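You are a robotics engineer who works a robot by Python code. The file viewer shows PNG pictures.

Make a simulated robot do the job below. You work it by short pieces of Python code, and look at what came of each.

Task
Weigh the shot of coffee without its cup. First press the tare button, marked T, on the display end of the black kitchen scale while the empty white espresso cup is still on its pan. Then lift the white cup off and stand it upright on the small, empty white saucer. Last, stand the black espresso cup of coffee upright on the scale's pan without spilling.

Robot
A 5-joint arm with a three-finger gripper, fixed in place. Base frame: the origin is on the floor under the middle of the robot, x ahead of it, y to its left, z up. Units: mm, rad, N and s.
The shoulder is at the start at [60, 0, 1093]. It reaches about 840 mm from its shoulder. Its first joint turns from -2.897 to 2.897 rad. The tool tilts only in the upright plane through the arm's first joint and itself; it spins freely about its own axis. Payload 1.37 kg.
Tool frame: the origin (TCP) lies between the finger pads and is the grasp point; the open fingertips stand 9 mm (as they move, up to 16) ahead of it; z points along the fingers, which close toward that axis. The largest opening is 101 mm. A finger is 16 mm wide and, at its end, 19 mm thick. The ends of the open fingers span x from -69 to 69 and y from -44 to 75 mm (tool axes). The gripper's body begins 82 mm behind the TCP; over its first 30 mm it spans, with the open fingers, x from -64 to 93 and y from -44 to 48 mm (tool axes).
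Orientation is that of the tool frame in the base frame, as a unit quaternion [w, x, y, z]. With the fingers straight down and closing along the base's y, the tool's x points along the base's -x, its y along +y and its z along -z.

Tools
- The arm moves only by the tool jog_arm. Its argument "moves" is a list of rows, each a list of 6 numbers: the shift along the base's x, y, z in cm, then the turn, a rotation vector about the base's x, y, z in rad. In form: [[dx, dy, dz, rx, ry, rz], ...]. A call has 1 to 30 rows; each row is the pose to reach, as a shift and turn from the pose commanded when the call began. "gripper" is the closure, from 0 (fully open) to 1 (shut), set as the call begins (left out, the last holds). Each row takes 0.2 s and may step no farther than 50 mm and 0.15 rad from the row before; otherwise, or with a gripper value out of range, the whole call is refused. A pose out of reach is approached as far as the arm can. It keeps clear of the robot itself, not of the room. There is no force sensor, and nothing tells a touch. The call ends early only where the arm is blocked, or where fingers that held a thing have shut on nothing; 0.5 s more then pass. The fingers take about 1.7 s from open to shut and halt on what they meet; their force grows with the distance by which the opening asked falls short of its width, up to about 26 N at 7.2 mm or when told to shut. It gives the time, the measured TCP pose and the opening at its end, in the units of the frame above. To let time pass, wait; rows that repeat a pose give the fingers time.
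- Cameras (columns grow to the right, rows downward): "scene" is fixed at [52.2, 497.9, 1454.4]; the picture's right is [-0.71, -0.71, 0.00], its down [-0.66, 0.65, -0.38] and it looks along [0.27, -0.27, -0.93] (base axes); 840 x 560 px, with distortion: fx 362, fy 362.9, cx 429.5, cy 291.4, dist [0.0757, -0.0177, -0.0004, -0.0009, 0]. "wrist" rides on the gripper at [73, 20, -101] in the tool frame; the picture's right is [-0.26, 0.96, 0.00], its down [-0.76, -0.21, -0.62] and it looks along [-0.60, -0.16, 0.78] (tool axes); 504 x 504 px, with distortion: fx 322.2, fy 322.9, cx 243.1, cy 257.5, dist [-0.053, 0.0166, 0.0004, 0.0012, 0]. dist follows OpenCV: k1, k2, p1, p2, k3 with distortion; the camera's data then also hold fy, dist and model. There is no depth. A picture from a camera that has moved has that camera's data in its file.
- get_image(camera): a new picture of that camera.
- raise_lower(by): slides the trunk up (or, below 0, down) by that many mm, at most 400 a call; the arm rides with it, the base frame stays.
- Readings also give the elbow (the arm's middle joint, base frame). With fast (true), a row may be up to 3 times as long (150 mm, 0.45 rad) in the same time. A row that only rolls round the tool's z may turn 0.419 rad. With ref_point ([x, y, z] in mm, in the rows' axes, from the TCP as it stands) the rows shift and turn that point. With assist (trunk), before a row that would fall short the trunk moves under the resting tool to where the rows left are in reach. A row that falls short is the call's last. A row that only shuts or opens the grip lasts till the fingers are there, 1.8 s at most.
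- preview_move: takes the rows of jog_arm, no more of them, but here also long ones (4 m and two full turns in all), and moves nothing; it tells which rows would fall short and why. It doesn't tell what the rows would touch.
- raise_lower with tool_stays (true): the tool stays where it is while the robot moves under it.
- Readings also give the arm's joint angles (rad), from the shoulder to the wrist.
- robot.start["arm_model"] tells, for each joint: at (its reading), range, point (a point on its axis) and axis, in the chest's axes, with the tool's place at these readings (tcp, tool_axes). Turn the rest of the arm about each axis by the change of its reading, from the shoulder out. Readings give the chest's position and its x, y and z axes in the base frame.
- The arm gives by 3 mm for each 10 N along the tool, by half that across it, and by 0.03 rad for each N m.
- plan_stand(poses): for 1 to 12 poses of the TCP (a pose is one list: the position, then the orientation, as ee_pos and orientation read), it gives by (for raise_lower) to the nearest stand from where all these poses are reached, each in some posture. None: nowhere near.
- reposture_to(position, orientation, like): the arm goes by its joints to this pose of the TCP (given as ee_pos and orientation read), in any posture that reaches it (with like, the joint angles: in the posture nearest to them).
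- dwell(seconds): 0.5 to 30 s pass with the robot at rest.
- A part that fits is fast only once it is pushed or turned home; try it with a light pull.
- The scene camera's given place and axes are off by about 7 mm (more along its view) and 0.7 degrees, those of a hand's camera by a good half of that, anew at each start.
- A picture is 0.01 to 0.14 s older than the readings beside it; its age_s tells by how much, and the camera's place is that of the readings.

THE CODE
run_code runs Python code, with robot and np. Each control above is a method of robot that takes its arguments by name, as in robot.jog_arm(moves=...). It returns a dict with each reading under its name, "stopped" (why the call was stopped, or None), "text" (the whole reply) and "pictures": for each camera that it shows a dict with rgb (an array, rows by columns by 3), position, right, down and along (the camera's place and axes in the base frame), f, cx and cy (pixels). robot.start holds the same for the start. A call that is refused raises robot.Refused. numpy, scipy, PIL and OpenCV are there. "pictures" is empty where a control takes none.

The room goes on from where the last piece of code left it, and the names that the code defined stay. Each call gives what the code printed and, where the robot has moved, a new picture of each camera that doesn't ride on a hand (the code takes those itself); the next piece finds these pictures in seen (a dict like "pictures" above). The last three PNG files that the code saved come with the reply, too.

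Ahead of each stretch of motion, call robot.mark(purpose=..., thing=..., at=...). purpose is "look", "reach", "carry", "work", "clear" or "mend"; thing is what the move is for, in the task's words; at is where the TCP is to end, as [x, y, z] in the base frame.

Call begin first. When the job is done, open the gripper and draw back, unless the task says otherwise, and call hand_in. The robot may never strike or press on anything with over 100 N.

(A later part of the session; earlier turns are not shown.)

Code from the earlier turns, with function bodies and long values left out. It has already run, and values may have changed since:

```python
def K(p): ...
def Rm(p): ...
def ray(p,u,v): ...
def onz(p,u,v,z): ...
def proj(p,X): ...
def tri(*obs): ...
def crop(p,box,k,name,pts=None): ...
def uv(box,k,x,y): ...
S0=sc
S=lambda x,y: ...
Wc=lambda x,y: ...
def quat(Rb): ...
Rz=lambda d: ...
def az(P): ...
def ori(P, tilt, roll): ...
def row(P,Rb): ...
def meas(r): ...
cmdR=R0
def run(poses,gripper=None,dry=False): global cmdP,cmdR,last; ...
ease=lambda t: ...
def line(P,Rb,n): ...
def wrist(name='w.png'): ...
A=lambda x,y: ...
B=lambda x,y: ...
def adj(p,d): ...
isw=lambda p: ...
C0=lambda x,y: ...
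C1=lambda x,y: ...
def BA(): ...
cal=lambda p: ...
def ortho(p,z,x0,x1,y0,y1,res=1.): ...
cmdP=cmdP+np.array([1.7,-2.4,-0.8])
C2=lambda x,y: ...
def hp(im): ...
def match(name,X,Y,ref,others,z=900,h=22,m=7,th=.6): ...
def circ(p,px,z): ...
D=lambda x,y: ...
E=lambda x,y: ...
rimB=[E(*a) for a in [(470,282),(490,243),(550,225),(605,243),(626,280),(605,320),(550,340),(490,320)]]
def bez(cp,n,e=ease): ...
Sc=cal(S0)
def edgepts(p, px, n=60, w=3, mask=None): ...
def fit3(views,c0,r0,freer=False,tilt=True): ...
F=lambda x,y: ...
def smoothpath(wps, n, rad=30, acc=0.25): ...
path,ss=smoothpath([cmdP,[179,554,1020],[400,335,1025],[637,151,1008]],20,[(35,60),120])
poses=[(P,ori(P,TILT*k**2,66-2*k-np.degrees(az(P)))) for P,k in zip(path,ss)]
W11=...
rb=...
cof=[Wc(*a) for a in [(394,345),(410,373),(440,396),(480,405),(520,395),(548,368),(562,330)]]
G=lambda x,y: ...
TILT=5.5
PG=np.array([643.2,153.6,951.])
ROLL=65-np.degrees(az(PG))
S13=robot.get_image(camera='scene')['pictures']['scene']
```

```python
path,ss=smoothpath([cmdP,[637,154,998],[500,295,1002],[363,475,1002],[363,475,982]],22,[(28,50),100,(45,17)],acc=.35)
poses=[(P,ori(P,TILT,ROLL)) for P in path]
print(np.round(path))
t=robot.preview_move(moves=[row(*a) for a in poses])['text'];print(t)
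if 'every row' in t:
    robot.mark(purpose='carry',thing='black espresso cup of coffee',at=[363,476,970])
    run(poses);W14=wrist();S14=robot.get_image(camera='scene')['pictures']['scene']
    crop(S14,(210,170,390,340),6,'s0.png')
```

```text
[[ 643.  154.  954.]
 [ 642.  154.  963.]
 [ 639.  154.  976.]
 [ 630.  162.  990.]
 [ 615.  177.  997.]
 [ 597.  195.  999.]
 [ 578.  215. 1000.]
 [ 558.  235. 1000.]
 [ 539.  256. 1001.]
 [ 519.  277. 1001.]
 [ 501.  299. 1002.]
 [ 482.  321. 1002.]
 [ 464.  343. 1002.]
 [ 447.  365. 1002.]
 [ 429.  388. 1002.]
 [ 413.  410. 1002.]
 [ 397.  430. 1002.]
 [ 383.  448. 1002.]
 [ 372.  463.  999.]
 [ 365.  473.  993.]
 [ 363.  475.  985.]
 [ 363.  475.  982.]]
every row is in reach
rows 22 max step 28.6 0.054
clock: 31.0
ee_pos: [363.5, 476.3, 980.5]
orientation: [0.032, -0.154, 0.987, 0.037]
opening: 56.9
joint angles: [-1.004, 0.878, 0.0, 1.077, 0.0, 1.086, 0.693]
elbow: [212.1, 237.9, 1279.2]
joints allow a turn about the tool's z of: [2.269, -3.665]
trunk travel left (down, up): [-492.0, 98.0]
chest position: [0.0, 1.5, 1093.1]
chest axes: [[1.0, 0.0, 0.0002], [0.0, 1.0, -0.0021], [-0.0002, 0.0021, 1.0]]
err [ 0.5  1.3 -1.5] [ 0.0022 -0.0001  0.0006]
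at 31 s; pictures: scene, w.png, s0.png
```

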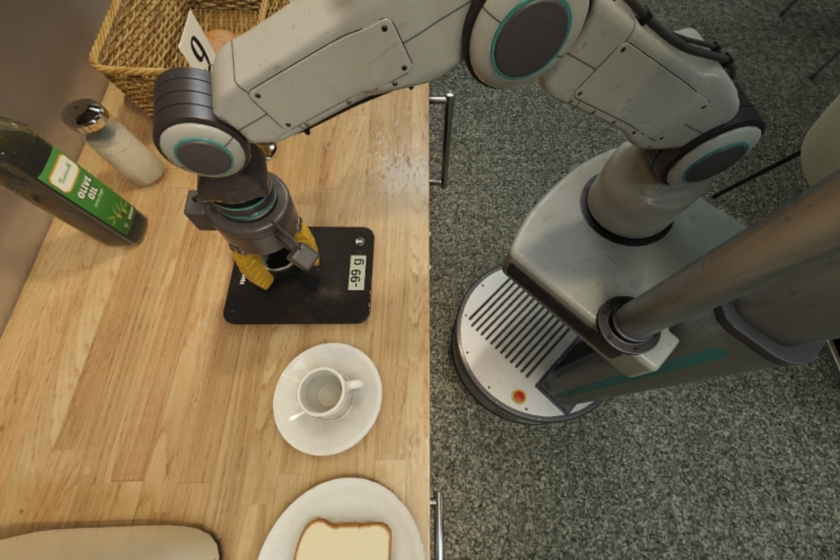

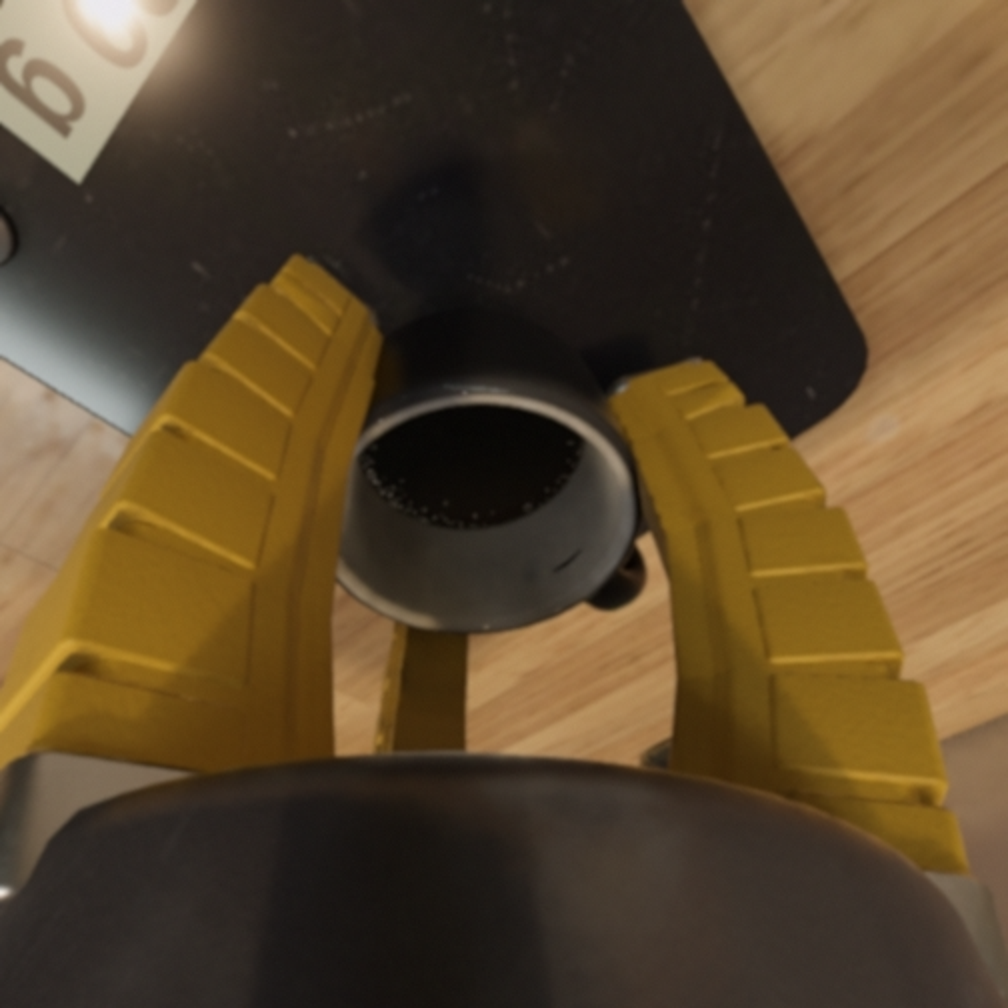

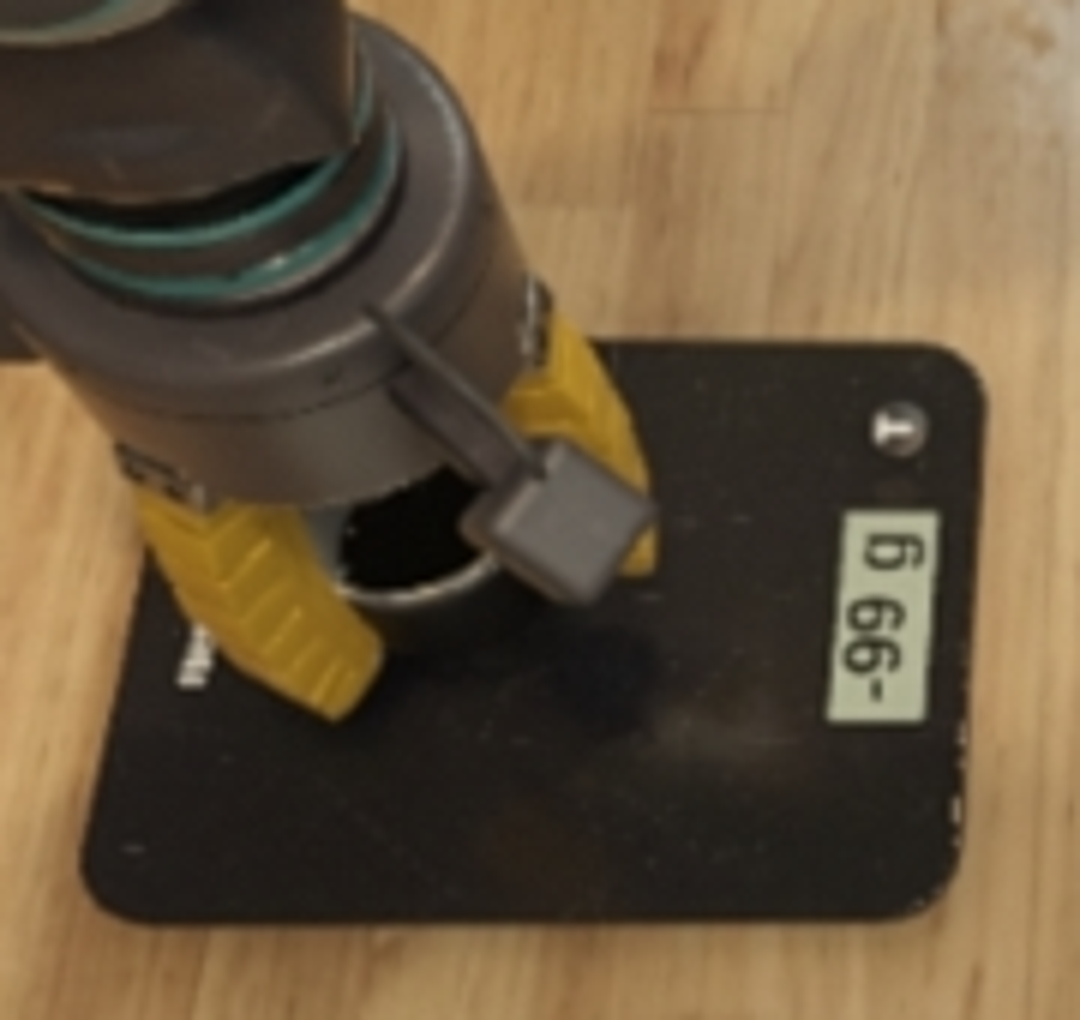

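```python
robot.mark(purpose='carry',thing='black espresso cup of coffee',at=[363,476,969])
run(line([363,475,969.8],cmdR,4))
W15=wrist();S15=robot.get_image(camera='scene')['pictures']['scene']
crop(S15,(210,170,390,340),6,'s0.png')
```

```text
rows 4 max step 4.3 0
clock: 32.1
ee_pos: [362.7, 475.7, 968.4]
orientation: [0.032, -0.154, 0.987, 0.037]
opening: 56.9
joint angles: [-1.002, 0.888, 0.0, 1.103, 0.0, 1.049, 0.691]
elbow: [211.6, 238.0, 1278.4]
joints allow a turn about the tool's z of: [2.269, -3.665]
trunk travel left (down, up): [-492.0, 98.0]
chest position: [0.0, 1.5, 1093.1]
chest axes: [[1.0, 0.0, 0.0002], [0.0, 1.0, -0.0021], [-0.0002, 0.0021, 1.0]]
err [-0.3  0.7 -1.4] [ 0.0022 -0.0001  0.0006]
at 32 s; pictures: scene, w.png, s0.png
```

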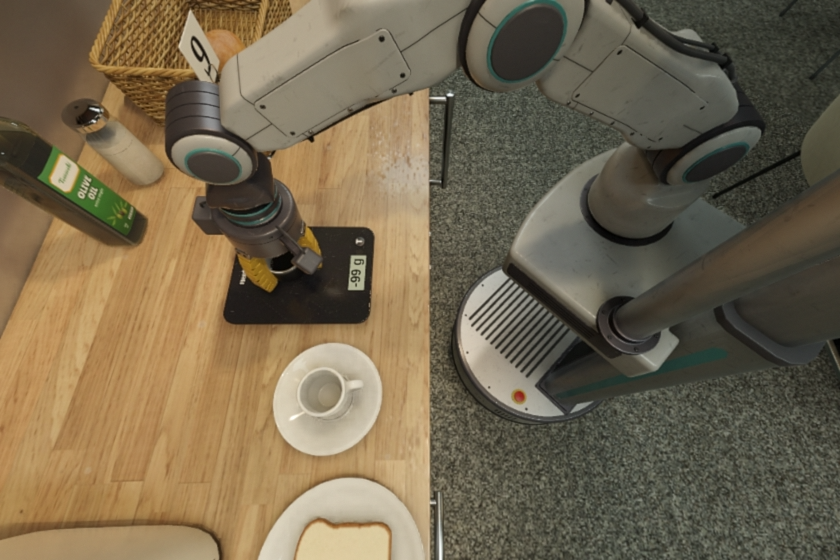

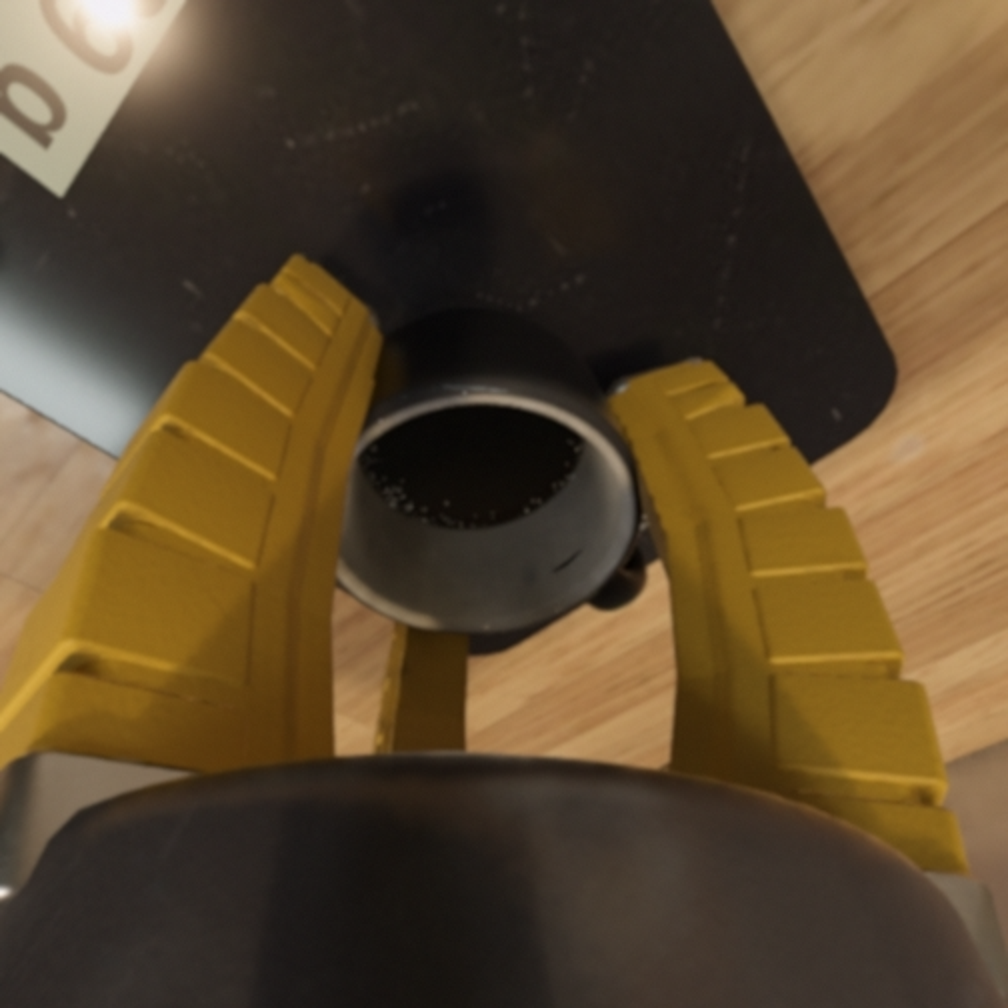

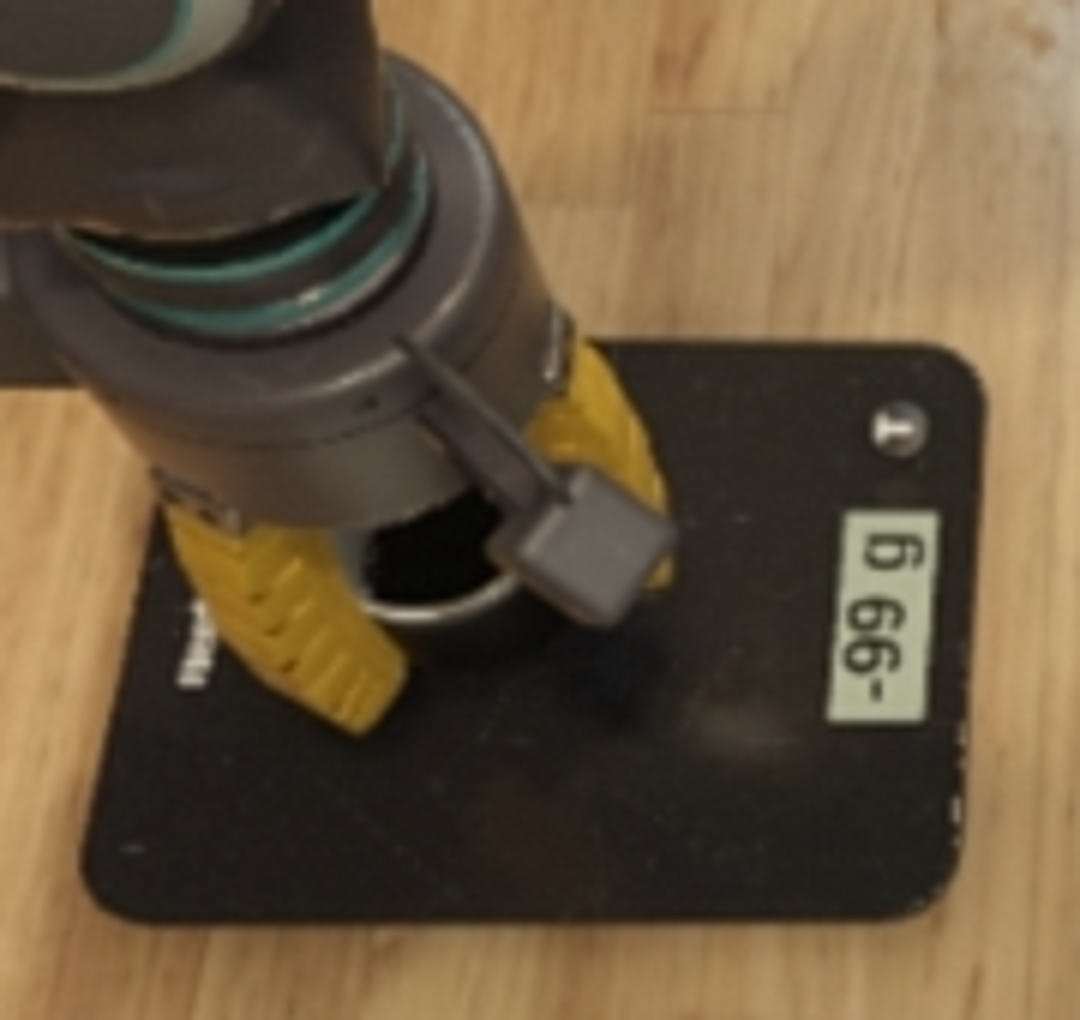

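```python
robot.mark(purpose='carry',thing='black espresso cup of coffee',at=[363,476,966.5])
run(line([363,475,967.6],cmdR,2))
S16=robot.get_image(camera='scene')['pictures']['scene']
crop(S16,(210,170,390,340),6,'s0.png')
```

```text
rows 2 max step 1.1 0
clock: 32.8
ee_pos: [362.3, 476.0, 968.7]
orientation: [0.033, -0.153, 0.987, 0.036]
opening: 56.9
joint angles: [-1.002, 0.892, 0.0, 1.1, 0.0, 1.051, 0.691]
elbow: [212.8, 240.3, 1278.6]
joints allow a turn about the tool's z of: [2.269, -3.665]
trunk travel left (down, up): [-492.0, 98.0]
chest position: [-0.2, 1.3, 1093.1]
chest axes: [[1.0, 0.0, 0.0003], [0.0, 1.0, -0.0019], [-0.0003, 0.0019, 1.0]]
err [-0.7  1.   1.1] [ 0.0006 -0.0023 -0.0015]
at 33 s; pictures: scene, s0.png
```

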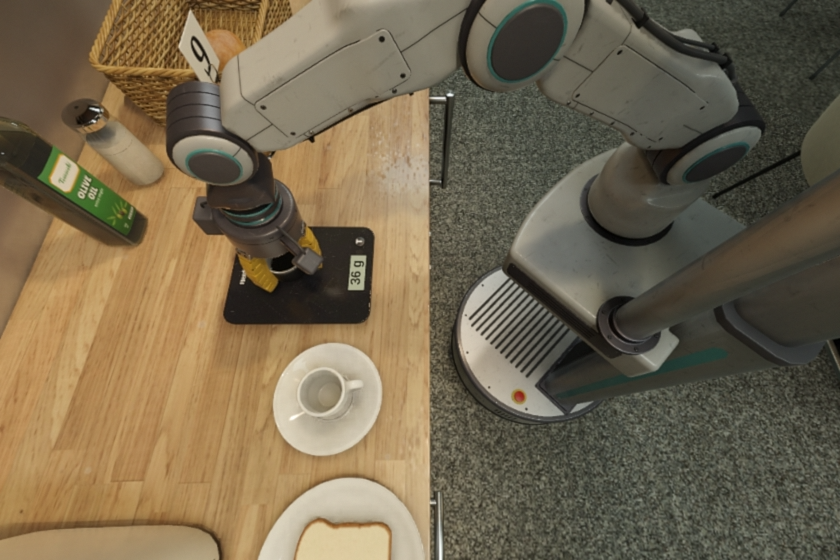

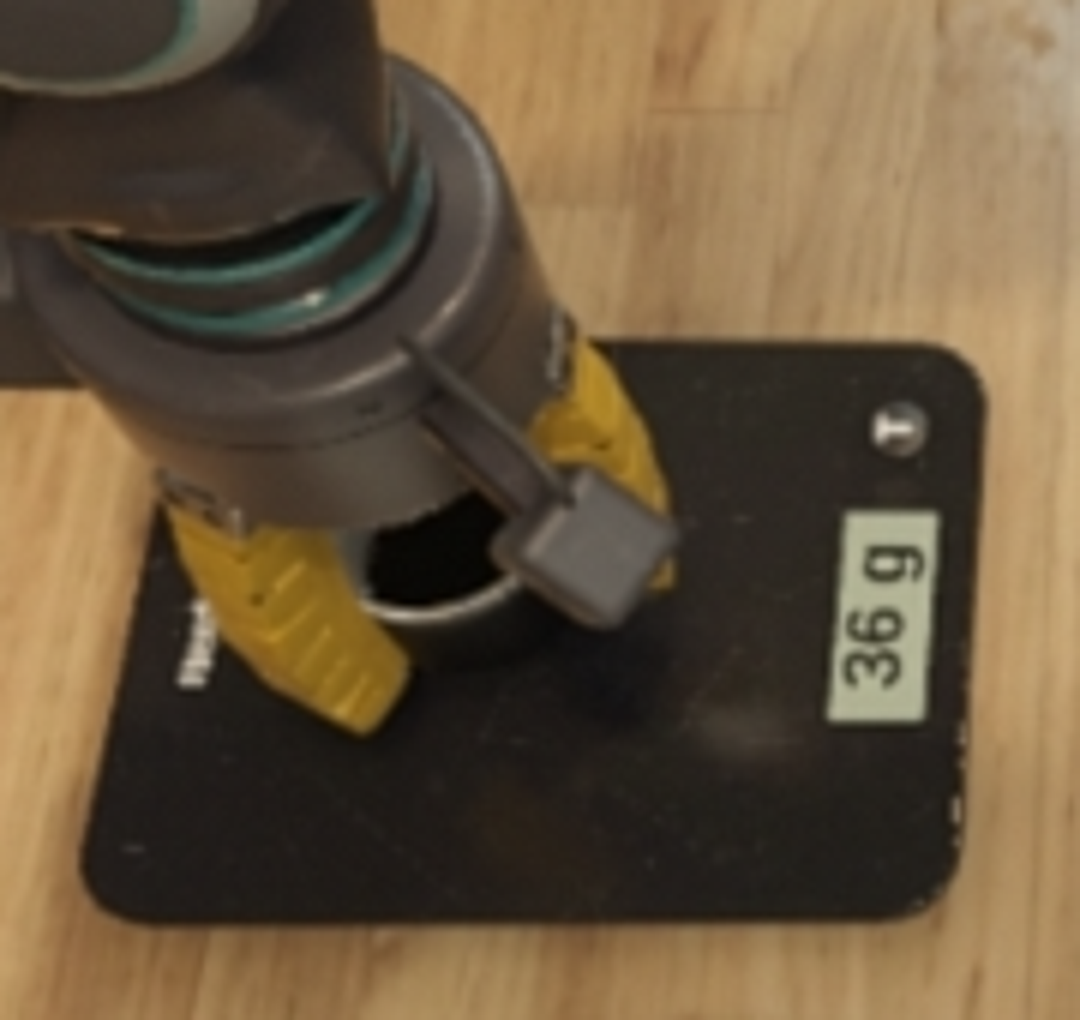

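```python
robot.mark(purpose='clear',thing='black espresso cup of coffee',at=[265,322,1100])
run([(cmdP,cmdR)],gripper=0.0)
W17=wrist()
if last['opening']>95:
    path,ss=smoothpath([cmdP,[358,467,1065],[265,322,1100]],10,[(45,60)],acc=.35)
    run([(P,ori(P,TILT,ROLL)) for P in path])
S18=robot.get_image(camera='scene')['pictures']['scene']
crop(S18,(200,200,430,470),4,'s0.png')
```

```text
rows 1 max step 0 0
clock: 33.7
ee_pos: [363.7, 475.3, 965.9]
orientation: [0.032, -0.155, 0.987, 0.036]
opening: 98.8
joint angles: [-1.002, 0.894, 0.0, 1.1, 0.0, 1.049, 0.691]
elbow: [213.6, 236.9, 1280.8]
joints allow a turn about the tool's z of: [2.269, -3.665]
trunk travel left (down, up): [-492.0, 98.0]
chest position: [-0.1, 1.4, 1093.1]
chest axes: [[1.0, 0.0, 0.0003], [0.0, 1.0, -0.002], [-0.0003, 0.002, 1.0]]
err [ 0.7  0.3 -1.7] [ 0.0001 -0.0004  0.0025]
rows 10 max step 34.9 0.0
clock: 36.2
ee_pos: [264.3, 323.5, 1099.0]
orientation: [0.033, -0.154, 0.987, 0.037]
opening: 98.8
joint angles: [-1.002, 0.213, 0.0, 1.805, 0.0, 1.025, 0.693]
elbow: [119.2, 88.4, 1415.9]
joints allow a turn about the tool's z of: [2.269, -3.665]
trunk travel left (down, up): [-492.0, 98.0]
chest position: [-0.5, 1.9, 1093.0]
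chest axes: [[1.0, 0.0, 0.0006], [0.0, 1.0, -0.0015], [-0.0006, 0.0015, 1.0]]
err [-0.7  1.5 -1. ] [ 0.0025 -0.002   0.0007]
at 36 s; pictures: scene, w.png, s0.png
```

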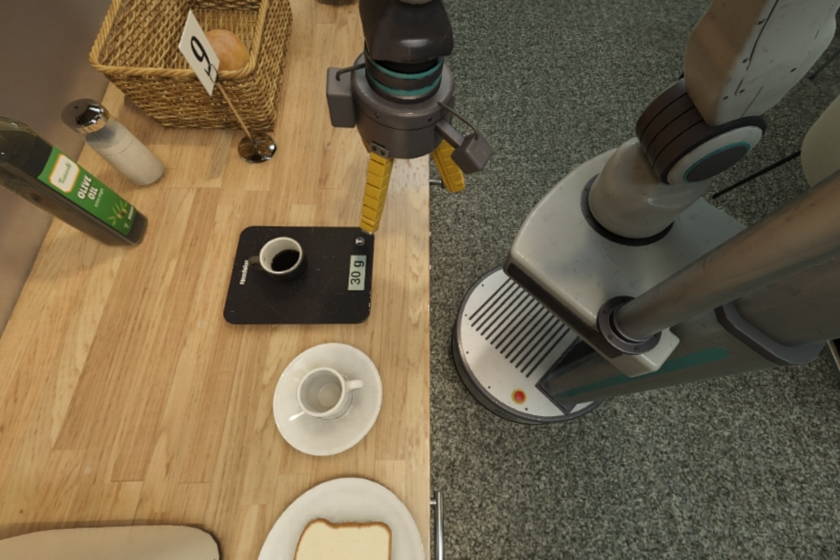

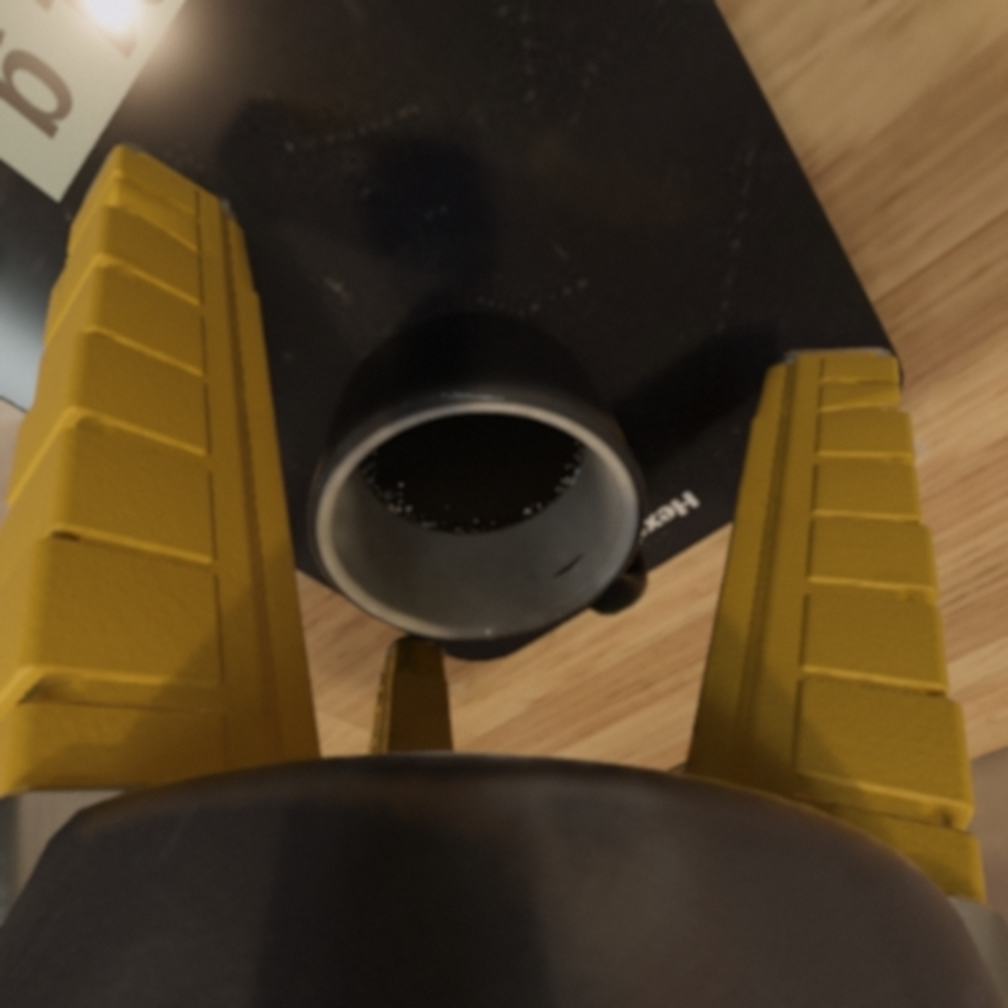

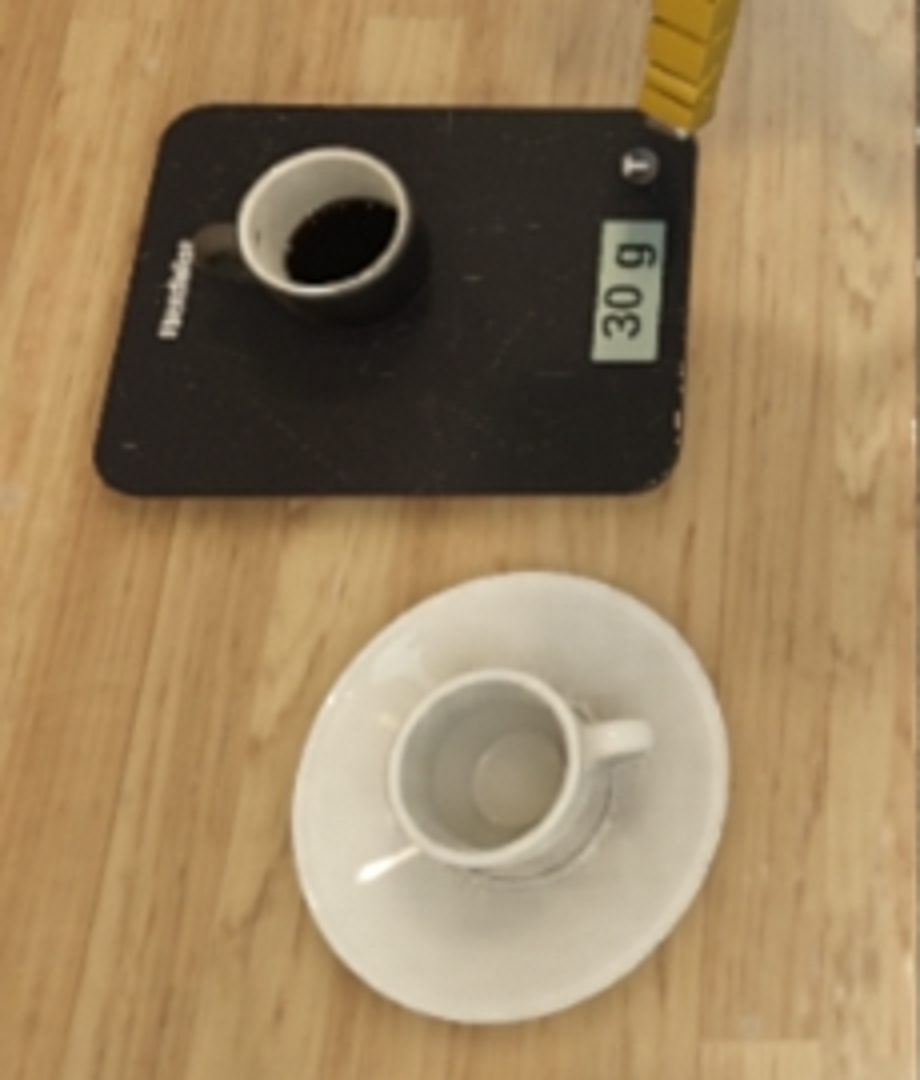

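Request:
hand_in()

```text
Handed in.
```

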